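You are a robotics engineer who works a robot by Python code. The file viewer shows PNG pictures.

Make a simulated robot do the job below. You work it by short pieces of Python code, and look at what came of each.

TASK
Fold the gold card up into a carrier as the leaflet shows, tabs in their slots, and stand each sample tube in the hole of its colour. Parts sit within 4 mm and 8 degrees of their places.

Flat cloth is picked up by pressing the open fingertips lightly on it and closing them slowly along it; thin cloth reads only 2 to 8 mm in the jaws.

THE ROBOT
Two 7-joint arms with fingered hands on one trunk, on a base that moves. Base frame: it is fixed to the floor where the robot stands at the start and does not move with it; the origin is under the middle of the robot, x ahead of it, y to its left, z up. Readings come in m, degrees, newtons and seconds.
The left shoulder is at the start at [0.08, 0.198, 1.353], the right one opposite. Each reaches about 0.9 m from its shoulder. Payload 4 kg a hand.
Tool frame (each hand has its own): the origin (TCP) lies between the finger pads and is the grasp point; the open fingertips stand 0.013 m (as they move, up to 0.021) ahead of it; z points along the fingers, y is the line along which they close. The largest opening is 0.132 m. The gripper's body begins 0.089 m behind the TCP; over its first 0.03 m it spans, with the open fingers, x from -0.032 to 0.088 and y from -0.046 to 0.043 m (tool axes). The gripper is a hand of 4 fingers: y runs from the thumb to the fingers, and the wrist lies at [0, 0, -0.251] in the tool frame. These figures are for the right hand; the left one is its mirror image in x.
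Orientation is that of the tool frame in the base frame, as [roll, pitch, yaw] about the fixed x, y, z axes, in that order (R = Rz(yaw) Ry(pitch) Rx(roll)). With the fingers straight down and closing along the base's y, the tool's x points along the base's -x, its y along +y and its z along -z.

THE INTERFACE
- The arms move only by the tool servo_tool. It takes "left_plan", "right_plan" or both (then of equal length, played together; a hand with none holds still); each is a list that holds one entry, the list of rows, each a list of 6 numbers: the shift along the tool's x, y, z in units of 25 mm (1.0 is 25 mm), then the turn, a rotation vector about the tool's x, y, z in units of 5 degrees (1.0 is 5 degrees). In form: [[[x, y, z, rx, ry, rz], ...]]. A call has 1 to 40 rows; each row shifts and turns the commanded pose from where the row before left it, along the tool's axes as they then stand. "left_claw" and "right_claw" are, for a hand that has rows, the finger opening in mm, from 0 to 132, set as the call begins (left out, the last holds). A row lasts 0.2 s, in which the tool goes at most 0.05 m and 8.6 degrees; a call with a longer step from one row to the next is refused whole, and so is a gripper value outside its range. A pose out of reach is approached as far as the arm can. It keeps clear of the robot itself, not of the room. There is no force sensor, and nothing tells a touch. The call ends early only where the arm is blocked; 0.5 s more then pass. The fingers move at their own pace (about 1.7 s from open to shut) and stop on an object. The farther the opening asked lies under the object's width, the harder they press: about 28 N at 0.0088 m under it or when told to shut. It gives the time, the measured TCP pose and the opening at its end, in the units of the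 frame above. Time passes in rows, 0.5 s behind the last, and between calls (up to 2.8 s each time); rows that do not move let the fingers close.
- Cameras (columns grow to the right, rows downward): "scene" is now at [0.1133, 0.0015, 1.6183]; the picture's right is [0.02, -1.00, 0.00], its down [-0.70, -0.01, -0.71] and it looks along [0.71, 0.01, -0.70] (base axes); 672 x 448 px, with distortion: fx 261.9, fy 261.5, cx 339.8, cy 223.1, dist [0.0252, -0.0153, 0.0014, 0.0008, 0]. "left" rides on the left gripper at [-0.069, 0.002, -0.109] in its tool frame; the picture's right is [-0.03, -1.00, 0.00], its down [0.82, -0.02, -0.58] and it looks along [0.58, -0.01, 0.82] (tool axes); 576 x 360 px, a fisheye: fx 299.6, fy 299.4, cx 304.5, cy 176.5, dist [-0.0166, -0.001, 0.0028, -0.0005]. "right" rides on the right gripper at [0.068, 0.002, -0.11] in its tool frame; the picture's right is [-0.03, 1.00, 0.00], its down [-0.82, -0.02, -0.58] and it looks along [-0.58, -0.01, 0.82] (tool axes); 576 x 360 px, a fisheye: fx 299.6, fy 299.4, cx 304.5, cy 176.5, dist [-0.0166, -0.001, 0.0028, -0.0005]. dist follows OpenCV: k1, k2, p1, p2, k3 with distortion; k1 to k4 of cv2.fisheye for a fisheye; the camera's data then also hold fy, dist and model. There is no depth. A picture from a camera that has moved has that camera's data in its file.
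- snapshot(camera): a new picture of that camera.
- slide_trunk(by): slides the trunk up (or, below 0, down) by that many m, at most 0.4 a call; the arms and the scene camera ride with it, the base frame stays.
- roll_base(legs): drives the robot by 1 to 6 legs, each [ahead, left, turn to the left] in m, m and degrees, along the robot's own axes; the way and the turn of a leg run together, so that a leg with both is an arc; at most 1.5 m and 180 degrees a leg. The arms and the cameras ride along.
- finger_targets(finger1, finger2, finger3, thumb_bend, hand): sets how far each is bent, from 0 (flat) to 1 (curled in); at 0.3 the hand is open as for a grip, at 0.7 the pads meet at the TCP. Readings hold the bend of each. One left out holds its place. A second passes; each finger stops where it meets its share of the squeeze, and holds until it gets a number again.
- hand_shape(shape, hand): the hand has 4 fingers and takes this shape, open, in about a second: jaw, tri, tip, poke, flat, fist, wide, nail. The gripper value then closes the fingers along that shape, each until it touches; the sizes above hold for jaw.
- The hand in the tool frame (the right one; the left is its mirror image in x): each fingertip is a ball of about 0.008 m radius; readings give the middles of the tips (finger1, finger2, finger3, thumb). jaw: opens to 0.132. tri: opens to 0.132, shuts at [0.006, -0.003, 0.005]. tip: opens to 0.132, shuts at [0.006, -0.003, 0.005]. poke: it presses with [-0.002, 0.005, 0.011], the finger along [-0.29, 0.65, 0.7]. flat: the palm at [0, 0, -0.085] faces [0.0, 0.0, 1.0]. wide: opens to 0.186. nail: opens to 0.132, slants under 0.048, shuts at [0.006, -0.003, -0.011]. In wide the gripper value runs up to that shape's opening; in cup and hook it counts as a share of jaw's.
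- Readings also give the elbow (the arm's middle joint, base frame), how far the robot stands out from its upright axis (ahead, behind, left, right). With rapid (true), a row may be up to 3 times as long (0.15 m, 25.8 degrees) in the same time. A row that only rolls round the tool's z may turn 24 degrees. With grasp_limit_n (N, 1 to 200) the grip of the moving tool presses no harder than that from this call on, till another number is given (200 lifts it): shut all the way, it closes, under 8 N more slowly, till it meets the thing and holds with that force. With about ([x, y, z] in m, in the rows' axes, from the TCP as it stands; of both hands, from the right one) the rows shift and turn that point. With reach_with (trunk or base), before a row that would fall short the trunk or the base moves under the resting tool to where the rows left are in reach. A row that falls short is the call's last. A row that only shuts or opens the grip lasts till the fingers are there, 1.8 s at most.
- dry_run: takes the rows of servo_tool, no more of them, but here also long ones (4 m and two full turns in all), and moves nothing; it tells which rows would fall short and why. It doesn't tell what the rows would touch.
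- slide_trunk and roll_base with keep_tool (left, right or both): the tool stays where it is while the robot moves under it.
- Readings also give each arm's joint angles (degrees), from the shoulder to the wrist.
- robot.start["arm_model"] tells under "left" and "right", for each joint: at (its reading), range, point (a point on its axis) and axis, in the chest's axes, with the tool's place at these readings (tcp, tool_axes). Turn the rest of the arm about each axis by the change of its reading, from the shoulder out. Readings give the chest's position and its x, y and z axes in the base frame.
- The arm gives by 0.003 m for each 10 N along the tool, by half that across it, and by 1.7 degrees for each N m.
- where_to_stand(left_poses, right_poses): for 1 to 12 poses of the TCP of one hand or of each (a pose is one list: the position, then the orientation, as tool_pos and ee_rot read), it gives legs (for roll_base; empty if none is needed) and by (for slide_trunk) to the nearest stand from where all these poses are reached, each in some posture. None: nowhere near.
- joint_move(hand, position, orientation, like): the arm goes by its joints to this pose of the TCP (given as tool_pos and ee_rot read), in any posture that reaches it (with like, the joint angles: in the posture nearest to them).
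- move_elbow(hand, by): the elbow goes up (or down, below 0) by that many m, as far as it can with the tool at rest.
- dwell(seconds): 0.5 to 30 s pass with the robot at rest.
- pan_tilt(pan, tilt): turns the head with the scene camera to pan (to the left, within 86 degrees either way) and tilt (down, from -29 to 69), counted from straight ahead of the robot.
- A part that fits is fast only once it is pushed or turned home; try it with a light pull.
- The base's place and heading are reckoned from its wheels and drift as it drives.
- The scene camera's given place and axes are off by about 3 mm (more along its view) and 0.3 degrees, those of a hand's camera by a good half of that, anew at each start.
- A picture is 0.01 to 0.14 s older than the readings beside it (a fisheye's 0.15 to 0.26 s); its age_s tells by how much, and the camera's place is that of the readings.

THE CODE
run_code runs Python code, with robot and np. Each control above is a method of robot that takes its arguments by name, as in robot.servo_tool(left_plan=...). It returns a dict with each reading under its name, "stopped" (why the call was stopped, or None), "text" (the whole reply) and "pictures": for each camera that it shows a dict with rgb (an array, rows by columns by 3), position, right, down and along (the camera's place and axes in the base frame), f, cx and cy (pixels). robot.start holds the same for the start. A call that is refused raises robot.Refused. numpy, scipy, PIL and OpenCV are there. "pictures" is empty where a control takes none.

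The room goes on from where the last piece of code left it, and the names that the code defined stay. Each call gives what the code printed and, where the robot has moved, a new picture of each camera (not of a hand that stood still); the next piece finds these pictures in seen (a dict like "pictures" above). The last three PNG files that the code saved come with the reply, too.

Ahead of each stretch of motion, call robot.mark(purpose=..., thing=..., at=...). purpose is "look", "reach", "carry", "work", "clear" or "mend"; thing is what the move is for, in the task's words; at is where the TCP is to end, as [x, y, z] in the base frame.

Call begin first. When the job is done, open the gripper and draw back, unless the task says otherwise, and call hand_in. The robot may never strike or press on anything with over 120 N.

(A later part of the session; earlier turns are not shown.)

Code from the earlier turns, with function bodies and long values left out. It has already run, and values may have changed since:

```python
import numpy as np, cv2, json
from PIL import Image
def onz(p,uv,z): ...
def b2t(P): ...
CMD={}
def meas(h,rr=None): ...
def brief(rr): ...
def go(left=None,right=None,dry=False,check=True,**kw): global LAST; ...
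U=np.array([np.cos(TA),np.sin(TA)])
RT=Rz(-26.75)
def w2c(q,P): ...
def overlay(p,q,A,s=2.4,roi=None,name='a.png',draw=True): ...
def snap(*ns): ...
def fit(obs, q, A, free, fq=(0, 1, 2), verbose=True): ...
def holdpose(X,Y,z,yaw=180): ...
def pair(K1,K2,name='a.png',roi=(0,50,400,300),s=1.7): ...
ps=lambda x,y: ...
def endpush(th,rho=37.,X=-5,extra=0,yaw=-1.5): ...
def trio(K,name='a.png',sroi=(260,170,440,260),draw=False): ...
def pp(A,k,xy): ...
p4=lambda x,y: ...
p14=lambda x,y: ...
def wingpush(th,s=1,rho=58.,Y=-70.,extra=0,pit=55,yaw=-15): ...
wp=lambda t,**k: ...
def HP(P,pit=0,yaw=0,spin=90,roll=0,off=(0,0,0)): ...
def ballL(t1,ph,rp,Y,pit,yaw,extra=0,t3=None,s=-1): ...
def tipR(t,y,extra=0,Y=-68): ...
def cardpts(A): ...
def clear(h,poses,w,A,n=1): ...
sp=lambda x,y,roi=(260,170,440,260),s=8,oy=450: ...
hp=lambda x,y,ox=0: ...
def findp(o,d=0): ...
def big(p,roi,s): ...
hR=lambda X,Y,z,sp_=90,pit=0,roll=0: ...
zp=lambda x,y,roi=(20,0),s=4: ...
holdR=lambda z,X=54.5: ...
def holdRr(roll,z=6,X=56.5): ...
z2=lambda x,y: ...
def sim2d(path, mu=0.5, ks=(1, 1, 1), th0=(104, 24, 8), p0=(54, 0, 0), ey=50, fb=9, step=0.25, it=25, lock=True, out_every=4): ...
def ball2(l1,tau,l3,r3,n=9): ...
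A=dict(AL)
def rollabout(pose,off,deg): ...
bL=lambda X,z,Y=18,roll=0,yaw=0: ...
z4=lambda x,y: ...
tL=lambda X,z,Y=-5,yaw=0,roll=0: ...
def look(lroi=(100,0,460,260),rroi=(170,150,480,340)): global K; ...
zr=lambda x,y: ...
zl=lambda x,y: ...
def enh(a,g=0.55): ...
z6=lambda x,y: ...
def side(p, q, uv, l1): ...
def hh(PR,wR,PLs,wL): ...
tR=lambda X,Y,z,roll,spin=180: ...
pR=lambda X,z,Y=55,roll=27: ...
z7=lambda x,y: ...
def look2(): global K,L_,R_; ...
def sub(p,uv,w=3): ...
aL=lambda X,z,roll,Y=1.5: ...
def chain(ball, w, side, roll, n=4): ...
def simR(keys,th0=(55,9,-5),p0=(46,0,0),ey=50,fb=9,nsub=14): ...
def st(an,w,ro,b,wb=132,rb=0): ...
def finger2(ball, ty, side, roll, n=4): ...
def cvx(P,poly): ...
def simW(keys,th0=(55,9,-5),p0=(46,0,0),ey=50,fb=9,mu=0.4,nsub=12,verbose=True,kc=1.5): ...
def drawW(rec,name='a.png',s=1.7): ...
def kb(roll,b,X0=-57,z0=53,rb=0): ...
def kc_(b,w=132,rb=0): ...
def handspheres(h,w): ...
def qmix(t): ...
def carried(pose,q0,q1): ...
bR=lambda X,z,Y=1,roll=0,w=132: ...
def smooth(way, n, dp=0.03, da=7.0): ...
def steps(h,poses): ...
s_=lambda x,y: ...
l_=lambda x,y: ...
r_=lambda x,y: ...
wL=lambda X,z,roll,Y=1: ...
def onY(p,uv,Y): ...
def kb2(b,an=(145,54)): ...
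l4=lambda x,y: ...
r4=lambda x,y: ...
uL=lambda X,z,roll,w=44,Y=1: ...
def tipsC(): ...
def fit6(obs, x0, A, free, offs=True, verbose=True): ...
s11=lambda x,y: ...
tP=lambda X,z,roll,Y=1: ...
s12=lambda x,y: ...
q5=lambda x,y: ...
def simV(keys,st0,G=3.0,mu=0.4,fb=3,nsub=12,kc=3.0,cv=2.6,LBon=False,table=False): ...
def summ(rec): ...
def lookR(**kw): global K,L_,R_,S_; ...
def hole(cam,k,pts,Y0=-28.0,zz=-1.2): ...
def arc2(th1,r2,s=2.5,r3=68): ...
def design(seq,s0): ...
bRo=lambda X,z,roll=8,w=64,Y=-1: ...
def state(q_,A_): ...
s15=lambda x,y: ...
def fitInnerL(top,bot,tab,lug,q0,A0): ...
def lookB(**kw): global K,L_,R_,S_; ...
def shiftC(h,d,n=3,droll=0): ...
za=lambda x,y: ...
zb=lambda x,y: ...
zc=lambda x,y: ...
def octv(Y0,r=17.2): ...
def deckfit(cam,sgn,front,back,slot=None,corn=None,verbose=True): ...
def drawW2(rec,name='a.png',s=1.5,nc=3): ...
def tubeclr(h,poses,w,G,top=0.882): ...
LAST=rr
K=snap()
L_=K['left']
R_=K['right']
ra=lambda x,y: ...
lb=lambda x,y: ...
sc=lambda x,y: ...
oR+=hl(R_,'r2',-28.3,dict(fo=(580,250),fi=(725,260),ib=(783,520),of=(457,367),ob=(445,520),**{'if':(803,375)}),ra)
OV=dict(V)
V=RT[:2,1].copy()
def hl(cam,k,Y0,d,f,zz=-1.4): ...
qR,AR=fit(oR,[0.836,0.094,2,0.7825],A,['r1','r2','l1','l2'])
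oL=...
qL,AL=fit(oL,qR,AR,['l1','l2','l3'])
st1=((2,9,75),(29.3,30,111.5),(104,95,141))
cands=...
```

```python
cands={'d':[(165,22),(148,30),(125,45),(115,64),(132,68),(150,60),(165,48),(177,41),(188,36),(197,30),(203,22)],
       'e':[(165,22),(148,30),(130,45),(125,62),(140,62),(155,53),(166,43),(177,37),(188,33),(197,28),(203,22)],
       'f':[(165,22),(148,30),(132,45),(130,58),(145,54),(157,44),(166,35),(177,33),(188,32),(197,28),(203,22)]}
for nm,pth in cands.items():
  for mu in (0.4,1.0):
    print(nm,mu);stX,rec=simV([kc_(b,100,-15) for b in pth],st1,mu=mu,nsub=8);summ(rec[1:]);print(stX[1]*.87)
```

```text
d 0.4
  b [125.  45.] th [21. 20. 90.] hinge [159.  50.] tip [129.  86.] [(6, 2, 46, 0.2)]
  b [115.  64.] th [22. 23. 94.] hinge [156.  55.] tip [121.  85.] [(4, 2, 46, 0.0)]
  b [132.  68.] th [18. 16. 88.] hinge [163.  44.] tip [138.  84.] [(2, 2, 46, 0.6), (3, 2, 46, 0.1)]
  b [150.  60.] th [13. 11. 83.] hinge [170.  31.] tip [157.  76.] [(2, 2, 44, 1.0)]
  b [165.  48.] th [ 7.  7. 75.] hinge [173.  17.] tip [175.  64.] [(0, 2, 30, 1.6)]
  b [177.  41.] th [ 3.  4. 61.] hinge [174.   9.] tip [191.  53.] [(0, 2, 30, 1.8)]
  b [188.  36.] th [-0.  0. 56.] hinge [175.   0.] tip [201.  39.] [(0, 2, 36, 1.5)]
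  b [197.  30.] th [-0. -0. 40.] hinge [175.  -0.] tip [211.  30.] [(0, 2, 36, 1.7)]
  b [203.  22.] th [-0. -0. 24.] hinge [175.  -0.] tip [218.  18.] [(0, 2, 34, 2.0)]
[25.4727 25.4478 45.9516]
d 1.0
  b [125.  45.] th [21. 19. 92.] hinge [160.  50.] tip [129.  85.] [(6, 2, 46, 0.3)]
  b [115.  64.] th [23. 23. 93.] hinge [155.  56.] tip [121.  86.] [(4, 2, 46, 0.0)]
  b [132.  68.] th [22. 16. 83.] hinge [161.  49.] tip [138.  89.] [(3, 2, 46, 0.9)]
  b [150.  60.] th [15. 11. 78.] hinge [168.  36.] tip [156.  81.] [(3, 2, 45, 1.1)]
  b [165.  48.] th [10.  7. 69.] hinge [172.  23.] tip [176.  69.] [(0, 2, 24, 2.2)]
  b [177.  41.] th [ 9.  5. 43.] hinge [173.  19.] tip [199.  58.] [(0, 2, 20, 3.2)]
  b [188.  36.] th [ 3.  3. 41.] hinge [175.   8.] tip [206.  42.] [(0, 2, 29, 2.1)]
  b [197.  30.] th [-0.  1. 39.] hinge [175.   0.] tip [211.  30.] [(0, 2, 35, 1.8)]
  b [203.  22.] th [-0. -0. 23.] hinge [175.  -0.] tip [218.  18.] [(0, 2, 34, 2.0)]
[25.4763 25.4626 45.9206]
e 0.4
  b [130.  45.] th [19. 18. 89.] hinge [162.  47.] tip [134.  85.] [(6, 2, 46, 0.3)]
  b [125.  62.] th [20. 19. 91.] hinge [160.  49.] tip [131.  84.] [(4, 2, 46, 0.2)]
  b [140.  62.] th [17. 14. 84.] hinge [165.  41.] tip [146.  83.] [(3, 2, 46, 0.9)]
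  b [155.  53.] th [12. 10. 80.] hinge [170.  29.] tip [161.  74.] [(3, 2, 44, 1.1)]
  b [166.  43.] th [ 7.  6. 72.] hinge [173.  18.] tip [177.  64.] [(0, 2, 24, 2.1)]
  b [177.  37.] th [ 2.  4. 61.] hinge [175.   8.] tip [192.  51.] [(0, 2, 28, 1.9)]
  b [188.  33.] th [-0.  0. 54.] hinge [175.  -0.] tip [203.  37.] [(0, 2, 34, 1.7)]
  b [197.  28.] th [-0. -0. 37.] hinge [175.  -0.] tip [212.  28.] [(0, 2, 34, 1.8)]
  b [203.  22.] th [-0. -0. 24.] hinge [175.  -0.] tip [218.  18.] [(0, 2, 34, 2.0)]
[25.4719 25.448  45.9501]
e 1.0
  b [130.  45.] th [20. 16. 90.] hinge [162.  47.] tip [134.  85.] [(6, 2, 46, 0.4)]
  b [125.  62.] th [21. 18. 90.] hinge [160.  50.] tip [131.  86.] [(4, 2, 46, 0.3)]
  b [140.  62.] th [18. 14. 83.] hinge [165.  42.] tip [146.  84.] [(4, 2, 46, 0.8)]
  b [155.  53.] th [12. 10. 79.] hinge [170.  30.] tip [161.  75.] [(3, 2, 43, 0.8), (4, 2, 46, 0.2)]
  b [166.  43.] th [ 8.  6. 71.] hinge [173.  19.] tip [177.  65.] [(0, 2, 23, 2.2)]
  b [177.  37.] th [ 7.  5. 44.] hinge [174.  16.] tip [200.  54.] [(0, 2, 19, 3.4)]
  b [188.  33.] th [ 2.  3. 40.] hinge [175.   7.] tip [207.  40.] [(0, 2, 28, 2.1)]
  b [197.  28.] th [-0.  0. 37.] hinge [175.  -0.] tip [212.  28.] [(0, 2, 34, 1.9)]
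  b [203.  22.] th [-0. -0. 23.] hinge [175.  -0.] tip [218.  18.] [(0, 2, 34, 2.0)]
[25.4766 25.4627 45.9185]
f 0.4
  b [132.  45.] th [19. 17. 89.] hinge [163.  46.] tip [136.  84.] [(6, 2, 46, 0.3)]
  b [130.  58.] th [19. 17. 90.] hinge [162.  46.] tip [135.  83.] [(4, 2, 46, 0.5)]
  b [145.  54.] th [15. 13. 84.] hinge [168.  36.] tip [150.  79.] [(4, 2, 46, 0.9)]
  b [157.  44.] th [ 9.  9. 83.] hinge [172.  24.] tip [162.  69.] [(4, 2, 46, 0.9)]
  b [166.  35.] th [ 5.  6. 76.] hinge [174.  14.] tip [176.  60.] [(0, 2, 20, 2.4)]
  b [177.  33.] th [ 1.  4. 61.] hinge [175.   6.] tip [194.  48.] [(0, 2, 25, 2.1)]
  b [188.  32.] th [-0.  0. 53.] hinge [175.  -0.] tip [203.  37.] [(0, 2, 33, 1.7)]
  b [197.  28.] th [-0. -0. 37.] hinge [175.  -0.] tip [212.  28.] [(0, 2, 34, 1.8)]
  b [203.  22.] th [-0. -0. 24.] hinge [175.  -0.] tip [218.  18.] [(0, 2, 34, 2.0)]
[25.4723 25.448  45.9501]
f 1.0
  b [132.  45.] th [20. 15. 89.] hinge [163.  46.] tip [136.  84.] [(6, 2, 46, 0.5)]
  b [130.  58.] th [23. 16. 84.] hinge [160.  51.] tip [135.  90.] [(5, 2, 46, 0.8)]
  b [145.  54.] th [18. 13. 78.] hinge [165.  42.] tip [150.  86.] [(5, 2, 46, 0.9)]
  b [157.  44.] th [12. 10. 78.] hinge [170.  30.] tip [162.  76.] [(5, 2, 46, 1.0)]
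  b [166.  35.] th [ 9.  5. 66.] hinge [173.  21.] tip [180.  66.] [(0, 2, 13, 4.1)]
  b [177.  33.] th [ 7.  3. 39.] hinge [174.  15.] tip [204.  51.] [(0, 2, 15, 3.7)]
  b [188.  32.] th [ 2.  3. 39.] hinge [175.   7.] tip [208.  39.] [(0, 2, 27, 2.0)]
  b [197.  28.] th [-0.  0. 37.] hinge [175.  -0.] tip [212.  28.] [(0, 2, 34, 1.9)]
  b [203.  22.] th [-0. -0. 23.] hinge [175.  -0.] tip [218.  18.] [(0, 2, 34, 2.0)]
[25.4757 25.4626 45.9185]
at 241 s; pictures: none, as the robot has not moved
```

```python
Image.fromarray(enh(big(L_,(270,100,576,360),5),.8)).save('a.png')
for nm,p,z in (('tube foot',lb(1100,795),0.784),('cap top',lb(1290,1185),0.882)):
    w=onz(L_,p,z);print(nm,b2t(w).round(4),w2c(qL,w).round(1))
for p in ((394,286),(440,128),(576,128)):
    w=onz(L_,np.array(p,float),0.785);print(p,b2t(w).round(4),w2c(qL,w).round(1))
print(w2c(qL,L_['position']))
```

```text
tube foot [[0.59   0.1459 0.784 ]] [[-241.4   61.8    1.5]]
cap top [[0.593  0.1289 0.882 ]] [[-239.1   44.7   99.5]]
(394, 286) [[0.4842 0.2617 0.785 ]] [[-342.3  181.9    2.5]]
(440, 128) [[0.5056 0.0684 0.785 ]] [[-329.1  -12.1    2.5]]
(576, 128) [[0.253  0.0633 0.785 ]] [[-581.6   -6.5    2.5]]
[-188.9262  -92.4658  146.2325]
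at 241 s; pictures: a.png
```

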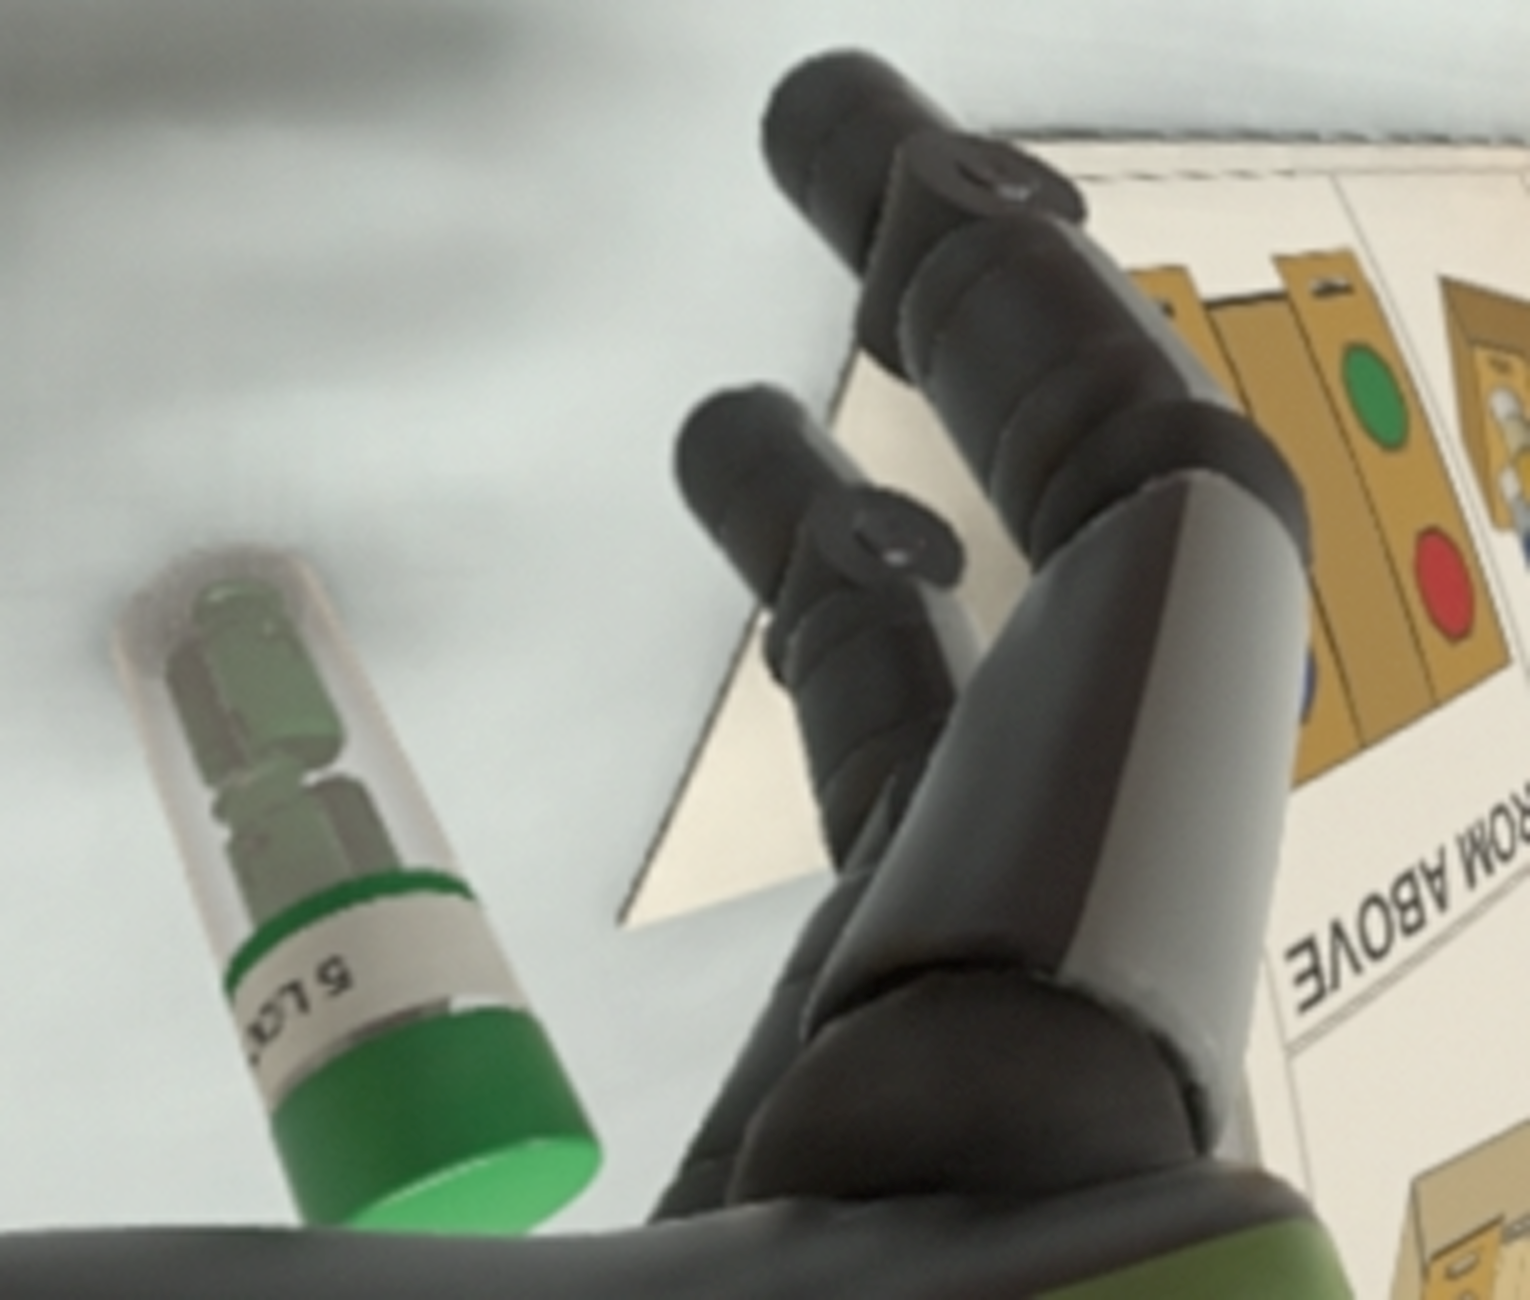

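```python
cq=[0.8345,0.0930,2.7,0.7825]
wNow=102
bk_=[CMD['left']]+[uL(X,z,15,wNow,-21) for X,z in((-146,31),(-120,47),(-99,60))]
PB=smooth(bk_,6);steps('left',PB)
hh([CMD['right']]*6,66,PB,wNow)
PR=shiftC('right',(-2,0,-5),n=3)
robot.mark(purpose='mend',thing='left wing: flatten the over-bent inner wall',at=PB[-1][0].round(3).tolist())
go(left=PB,right=PR)
rr=robot.finger_targets(finger1=0.50,finger2=0.50,finger3=0.50,thumb_bend=0.50,hand='left');LAST=rr;brief(rr)
K=snap();L_=K['left'];R_=K['right'];S_=K['scene'];tipsC();A.update(r1=89,r2=90,r3=68,l1=22,l2=23,l3=94);trio(K,'a.png',sroi=(230,140,410,240),draw=True)
Image.fromarray(enh(big(L_,(0,0,576,360),2.8),.7)).save('b.png');Image.fromarray(enh(big(R_,(290,0,576,260),5),.7)).save('c.png')
```

```text
left mm [7, 14, 14, 14, 14, 7] deg [0.1, 0.2, 0.0, 0.0, 0.0, 0.0]
0:f1.4/f2.8 199 | 1:f1.4/f2.8 186 | 2:f1.4/f2.8 175 | 3:f1.5/f2.8 164 | 4:f1.6/f2.8 153 | 5:f1.7/f2.8 147
t 242.4 stopped None
  left pos [ 1.1072 -0.4959  0.8632] err mm [-1.5 -0.3  0.6] deg [0.2 0.  0.3] w 0.1033 q [-10.9, -10.9, 59.1, 64.5, 98.3, 154.1, 31.6]
  right pos [ 1.3575 -0.5804  0.8232] err mm [-1.   2.9  1.3] deg [0.3 0.5 0.5] w 0.0705 q [-6.8, 1.1, 41.2, 66.2, 145.4, 135.7, 47.9]
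NOTE ["left joints allow a turn about the tool's z of: [220.0, -150.0]", "right joints allow a turn about the tool's z of: [130.0, -230.0]"]
t 244.0 stopped None
  left pos [ 1.1075 -0.4953  0.862 ] err mm [-1.2  0.3 -0.6] deg [0.1 0.1 0.3] w 0.0669 q [-10.9, -10.7, 58.8, 64.4, 98.5, 154.1, 31.8]
  right pos [ 1.3575 -0.5804  0.8232] err mm [-1.   2.9  1.3] deg [0.3 0.5 0.4] w 0.0702 q [-6.8, 1.1, 41.2, 66.3, 145.4, 135.7, 47.9]
left [[-117.4, -38.8, 64.2], [-117.8, -3.1, 63.0], [-197.2, -3.2, 84.3], [-197.1, -40.3, 85.5]]
right [[63.1, -15.2, 48.3], [64.3, 20.2, 50.5], [145.0, 22.3, 25.1], [144.7, -14.1, 25.1]]
at 244 s; pictures: scene, right, left, a.png, b.png, c.png
```

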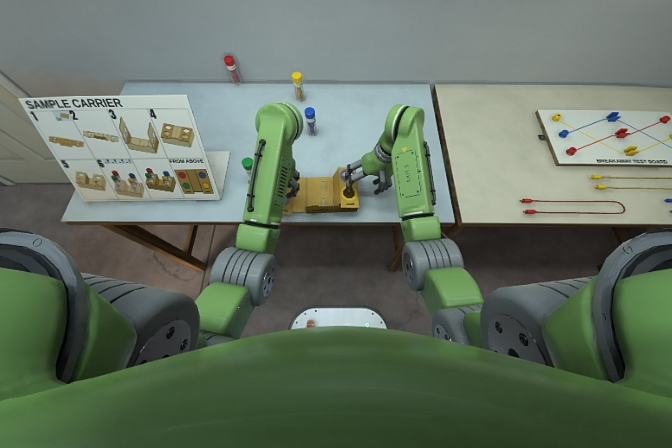

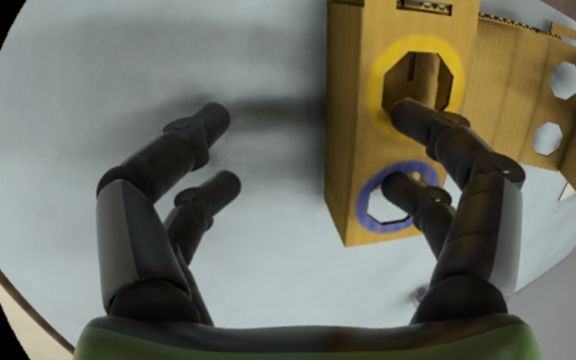

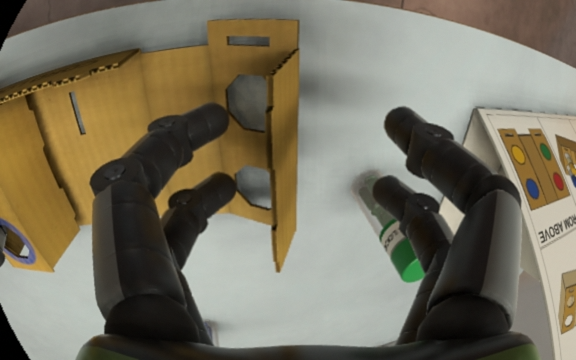

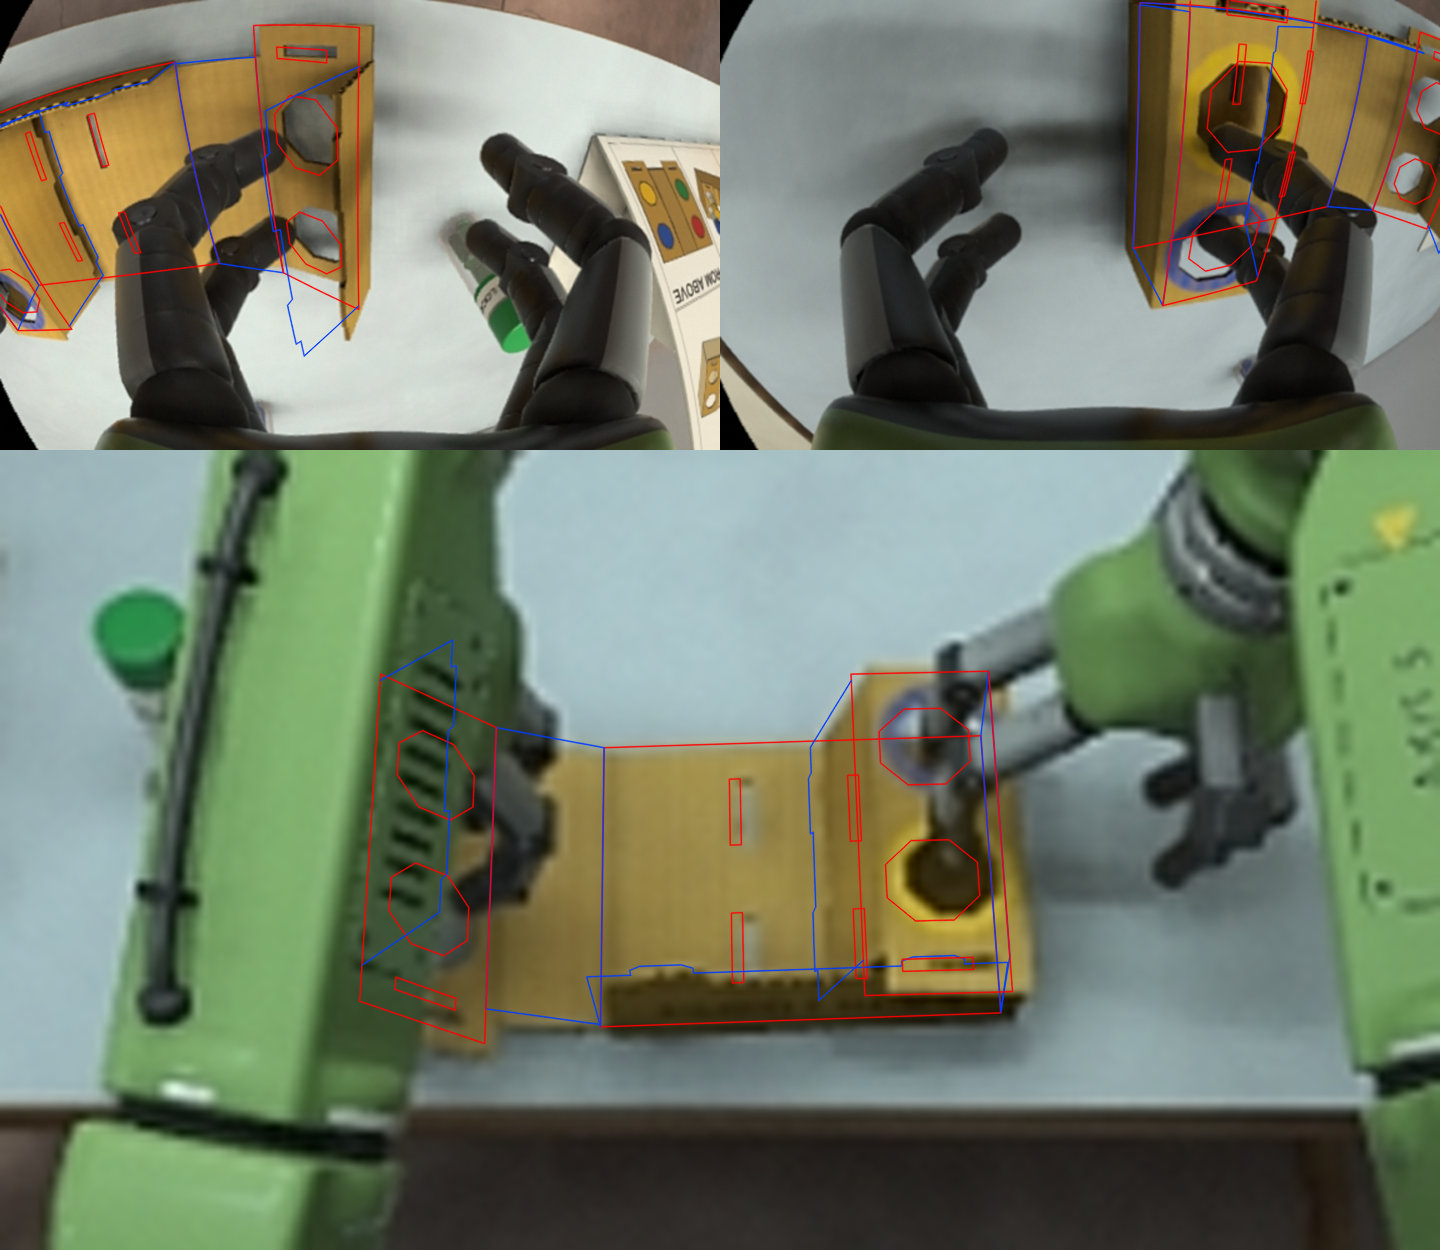

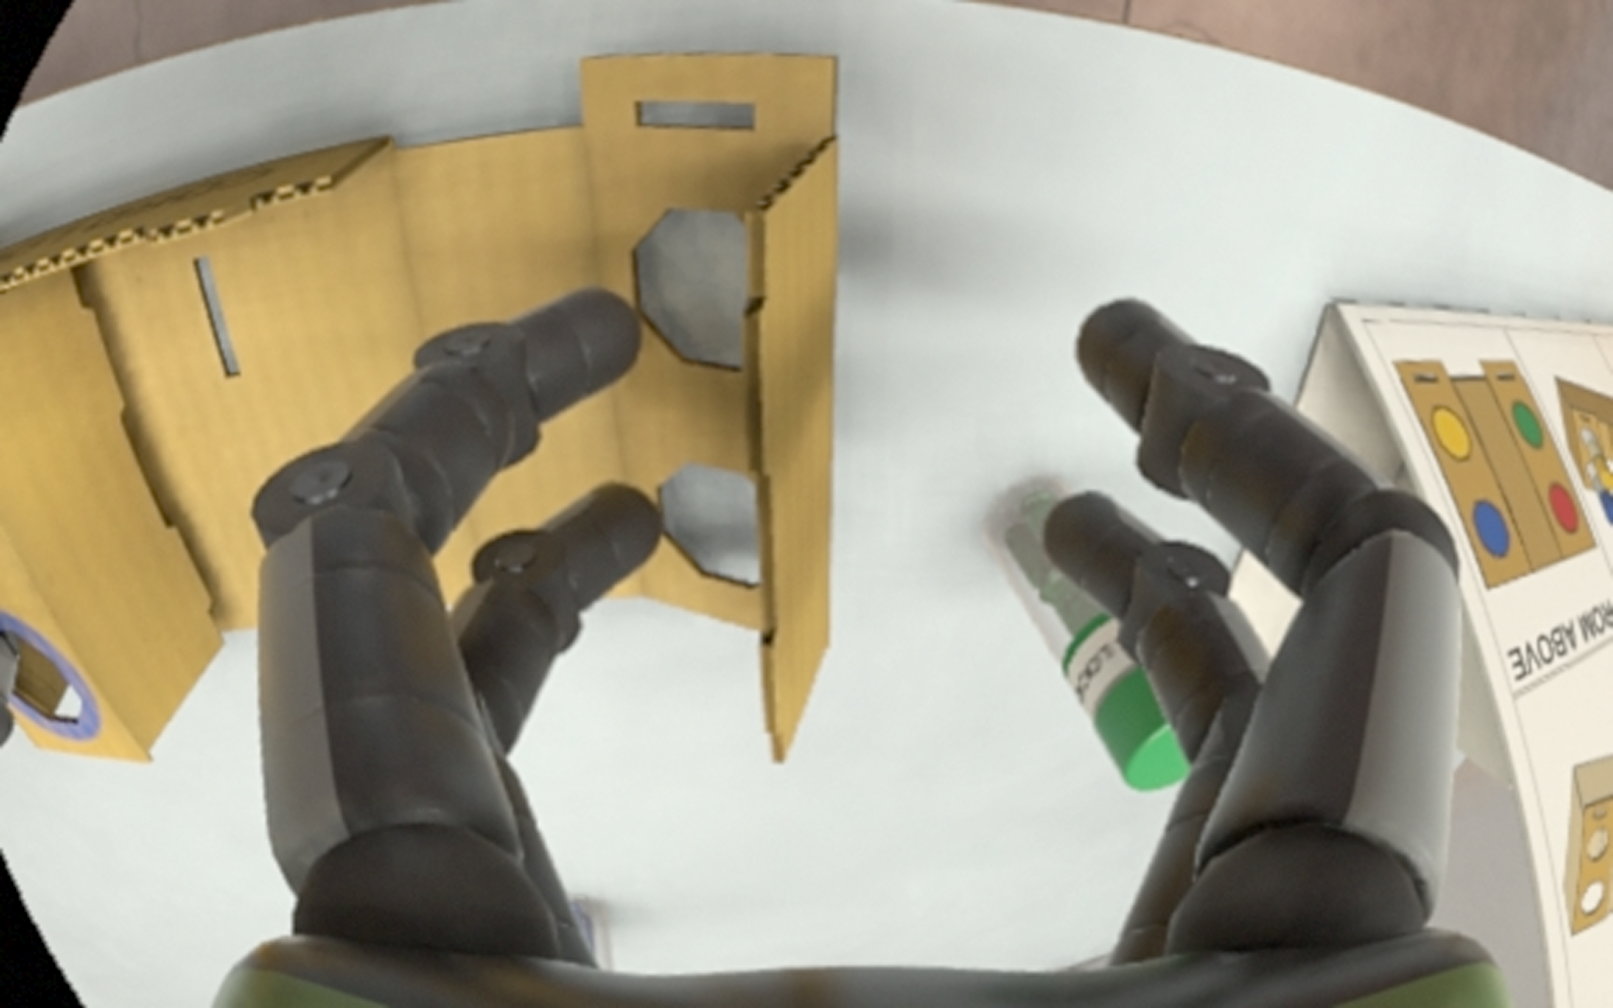

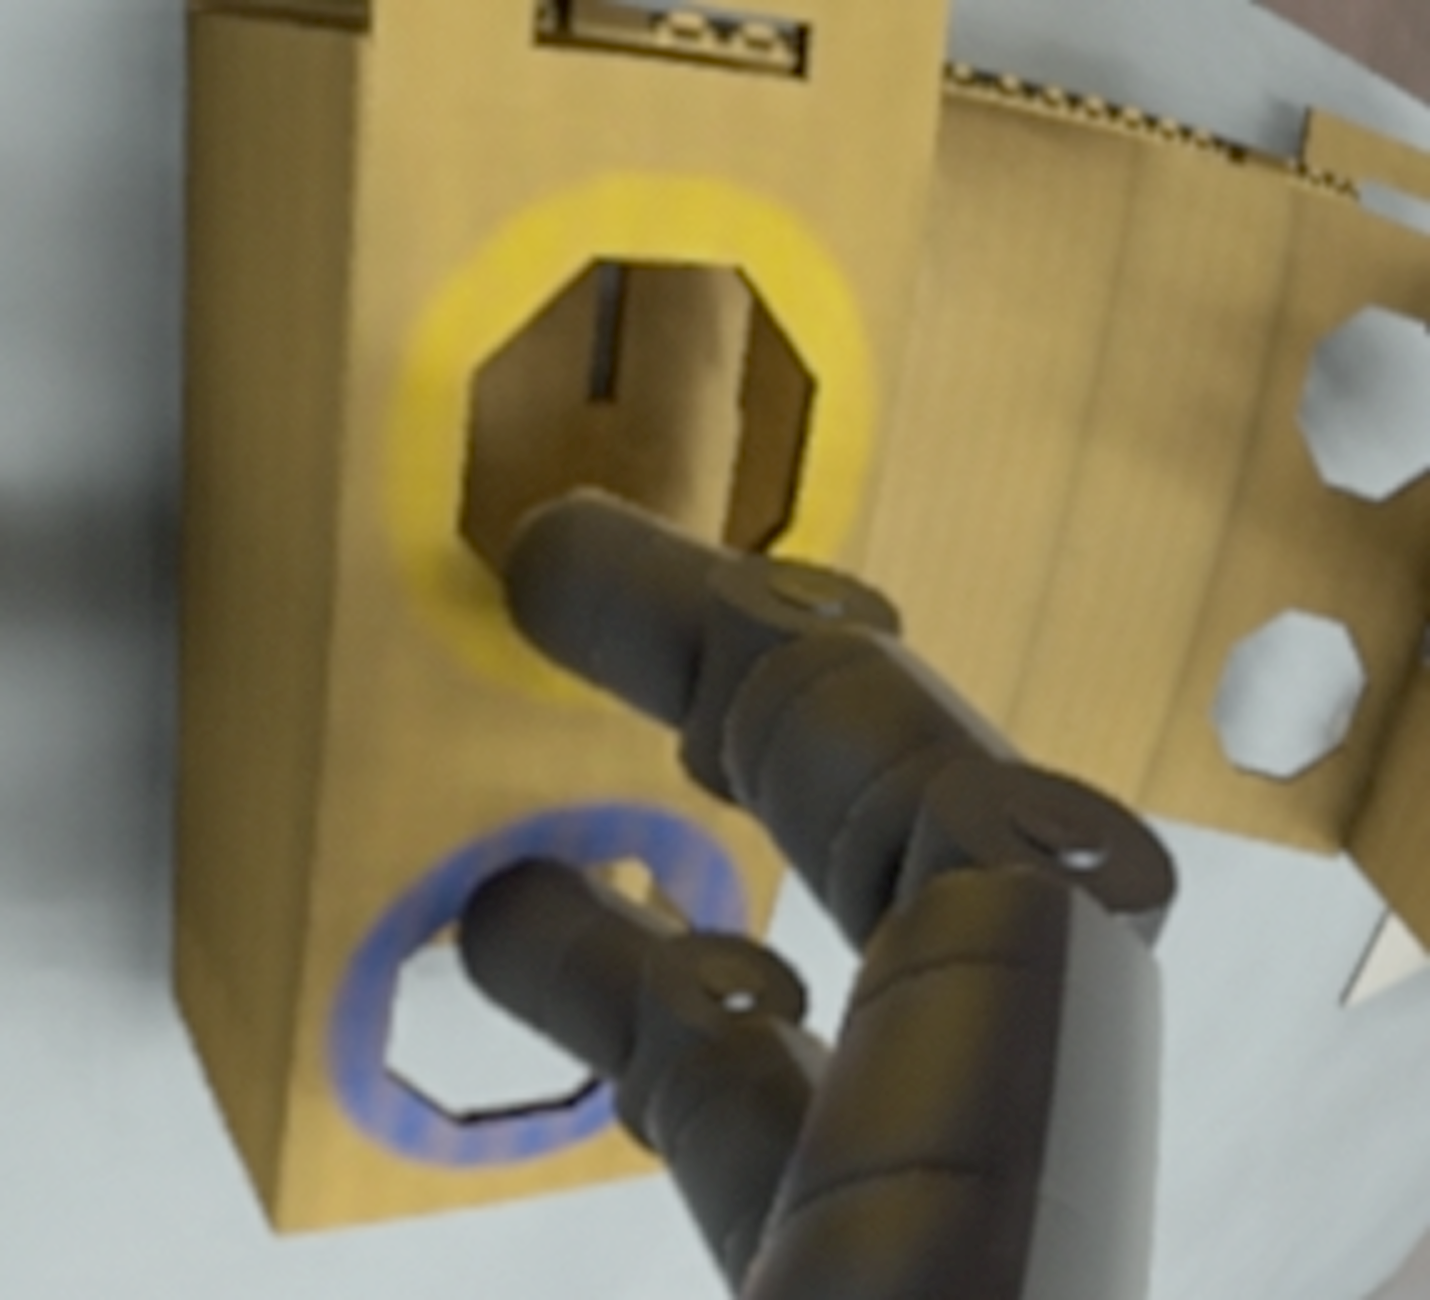

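```python
oR=[(R_,'base',(26.2,-15.5,1.4),ra(588,402)),(R_,'base',(21.8,-15.5,1.4),ra(617,402)),
 (R_,'r1',(0,63.5,-1.4),ra(172,995)),(R_,'r2',(0,63.5,-1.4),ra(277,1235)),(R_,'l2',(0,63.5,1.4),ra(1140,812)),(R_,'l2',(52.5,63.5,1.4),ra(1343,855)),(R_,'l2',(0,-77,1.4),ra(1312,108))]
oR+=hl(R_,'r2',-28.3,dict(fo=(597,258),fi=(740,268),ib=(800,528),of=(473,378),ob=(458,530),**{'if':(818,385)}),ra)
oR+=hl(R_,'r2',31,dict(bo=(460,1122),ob=(385,1065),bi=(572,1107)),ra)
A.update(r1=89,r2=87,r3=70,l1=5,l2=25,l3=85)
qR,AR=fit(oR,cq,A,['r1','r2','l1','l2'])
oL=[(L_,'base',(-77,-62.5,1.4),l_(395,148)),(L_,'l2',(0,-77,1.4),l_(582,58)),(L_,'l2',(53.7,-77,1.4),l_(838,56)),(L_,'l1',(44.3,-62.5,1.4),l_(582,126)),
 (L_,'base',(-21.8,-46.5,1.4),l_(194,260)),(L_,'base',(-26.2,-46.5,1.4),l_(207,257)),(L_,'base',(-26.2,-15.5,1.4),l_(241,374)),(L_,'base',(-21.8,-15.5,1.4),l_(227,377)),
 (L_,'l2',(0,63.5,1.4),l_(640,596)),(L_,'l3',(0,63.5,-1.4),l_(829,646)),(L_,'l3',(43.5,61,0),l_(778,761)),(L_,'l3',(43.5,-60,0),l_(756,212)),
 (L_,'r3',(43.5,63.5,-1.4),l_(222,635)),(L_,'r3',(0,63.5,-1.4),l_(148,761)),(L_,'r3',(46.5,44,-1.4),l_(213,600)),(L_,'r3',(46.5,-18,-1.4),l_(130,405))]
qL,AL=fit(oL,cq,dict(AR,r3=70,l3=85),['l1','l2','l3','r3','r2'])
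print([pp(AL,k,xy)[0,[0,2]].round(1) for k,xy in(('l1',(44.3,0)),('l2',(53.7,0)),('l3',(46.5,0)),('r1',(44.3,0)),('r2',(53.7,0)),('r3',(46.5,0)))])
x=deckfit(R_,1,{k:ra(*v) for k,v in dict(fo=(597,258),fi=(740,268),ib=(800,528),of=(473,378),ob=(458,530),**{'if':(818,385)}).items()},{k:ra(*v) for k,v in dict(bo=(460,1122),ob=(385,1065),bi=(572,1107),of=(397,965)).items()})
print(w2c(cq,onz(R_,ra(172,995),0.7825)),w2c(cq,onz(R_,ra(603,402),0.7837)))
Image.fromarray(np.vstack([overlay(R_,qR,AR,s=2.4,name=None),overlay(L_,qL,AL,s=2.4,name=None)])).save('a.png')
```

```text
[0.8376 0.0918 2.9329 0.7825] {'e': 89.0, 'r1': 85.9, 'r2': 85.0, 'r3': 70.0, 'l1': 11.0, 'l2': 21.9, 'l3': 85.0} res [[0.1, 2.0], [0.0, 1.8], [0.3, -0.5], [1.0, -0.0], [-0.8, 0.5], [-1.5, 0.6], [0.6, -0.5], [-0.9, -0.5], [0.3, -0.2], [-0.8, 0.6], [-1.0, -1.6], [-0.8, 0.3], [0.7, 0.0], [0.6, -0.1], [0.5, -0.2], [1.3, -0.2]]
[0.8345 0.0935 2.4314 0.7825] {'e': 89.0, 'r1': 85.9, 'r2': 85.5, 'r3': 72.8, 'l1': 11.4, 'l2': 20.8, 'l3': 86.6} res [[-0.9, -0.2], [-1.1, -0.2], [-0.1, 0.8], [1.0, -0.1], [0.5, 0.3], [1.1, 0.1], [0.4, 0.1], [0.3, 0.1], [-0.8, 0.1], [0.1, -1.5], [-1.3, 1.7], [0.4, -0.9], [3.7, 6.6], [0.2, -0.4], [-0.5, -1.1], [-0.9, -0.0]]
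[array([-120.4,    8.7]), array([-165.9,   37.3]), array([-143.5,   78.1]), array([80.2, 44.2]), array([27.1, 52.3]), array([ 6.8, 10.4])]
centre [57.6  0.1 50.3] rx -0.3  inner edge up 7.0  yaw -0.2 rms 0.62
[[81.4343 62.766   0.    ]] [[ 27.0751 -17.8675   1.2   ]]
at 244 s; pictures: a.png
```

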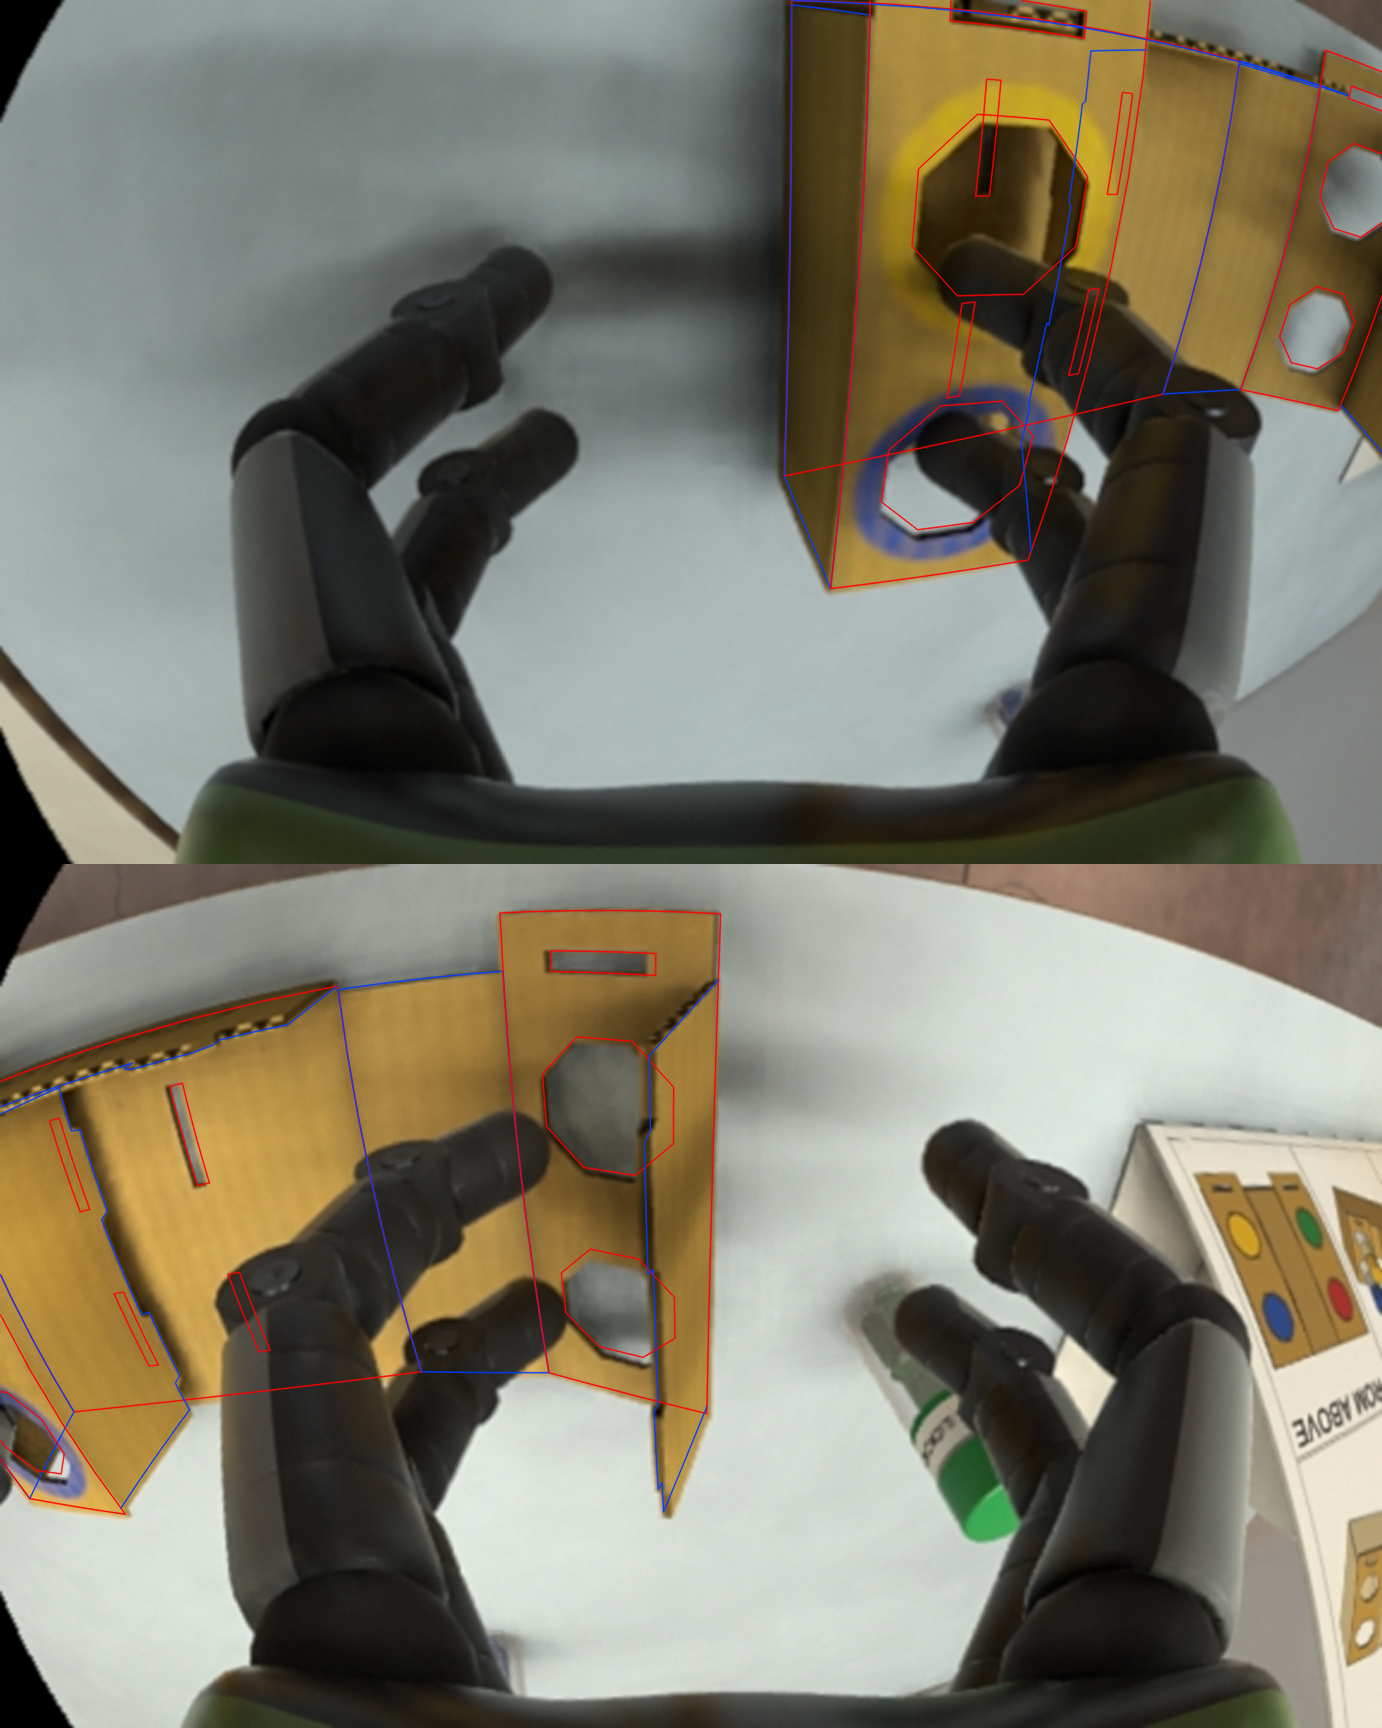

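```python
cqL=[0.8345,0.0935,2.5,0.7825];cqR=[0.8376,0.0918,2.9,0.7825]
cq=cqL;wN=66
pth=[(-139,66),(-151,61),(-161,53),(-173,41),(-185,36.5),(-195,32)]
ret=[(-186,43),(-170,58),(-150,70)]
P1=smooth([CMD['left']]+[uL(X+1.5,z+0.5,15,wN,-21) for X,z in pth],9)
P2=smooth([P1[-1]]+[uL(X+1.5,z,15,wN,-21) for X,z in ret],5)
PP=P1+[P1[-1]]+P2;steps('left',PP)
tubeclr('left',PP,wN,np.array([0.592,0.144]))
print([w2c(cq,T+np.array(LAST['left_fingertips'])[2]@R.T).round(0).tolist() for T,R in PP[7:11]])
robot.mark(purpose='mend',thing='left wing: flatten the over-bent inner wall',at=PP[-1][0].round(3).tolist())
go(left=PP)
K=snap();L_=K['left'];R_=K['right'];S_=K['scene'];tipsC();A.update(r1=86,r2=85,r3=73,l1=11,l2=11,l3=54)
Image.fromarray(np.vstack([overlay(R_,cqR,A,s=2.4,name=None),overlay(L_,cqL,A,s=2.4,name=None)])).save('a.png')
Image.fromarray(enh(big(L_,(0,0,576,360),2.8),.7)).save('b.png')
```

```text
left mm [6, 11, 11, 11, 11, 11, 11, 11, 5, 0, 7, 15, 15, 15, 7] deg [0.1, 0.1, 0.0, 0.0, 0.0, 0.0, 0.0, 0.0, 0.0, 0.0, 0.0, 0.0, 0.0, 0.0, 0.0]
['f3.3 50', 'f3.3 44', 'f3.3 41', 'f3.4 38', 'f3.5 37', 'f3.6 37', 'f3.7 38', 'f3.9 41', 'f3.9 41', 'f3.9 41', 'f3.7 41', 'f3.5 39', 'f3.4 38', 'f3.3 39', 'f3.2 40']
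[[-268.0, -3.0, 55.0], [-273.0, -3.0, 53.0], [-273.0, -3.0, 53.0], [-268.0, -3.0, 58.0]]
t 247.4 stopped None
  left pos [ 1.0792 -0.4819  0.8674] err mm [-0.6 -0.5 -0.5] deg [0.3 0.1 0.1] w 0.067 q [-6.7, -13.0, 62.0, 64.3, 99.5, 152.5, 28.3]
  right pos [ 1.3575 -0.5802  0.8229] err mm [-1.   3.1  1. ] deg [0.3 0.5 0.4] w 0.0702 q [-6.8, 1.8, 39.7, 67.7, 144.6, 136.8, 47.3]
NOTE ["left joints allow a turn about the tool's z of: [220.0, -150.0]"]
left [[-148.7, -39.4, 69.5], [-149.0, -3.7, 68.4], [-228.3, -3.5, 89.8], [-228.4, -40.6, 91.0]]
right [[63.1, -15.3, 48.0], [64.2, 20.2, 50.2], [144.8, 22.5, 24.8], [144.6, -13.9, 24.8]]
at 247 s; pictures: scene, left, a.png, b.png
```

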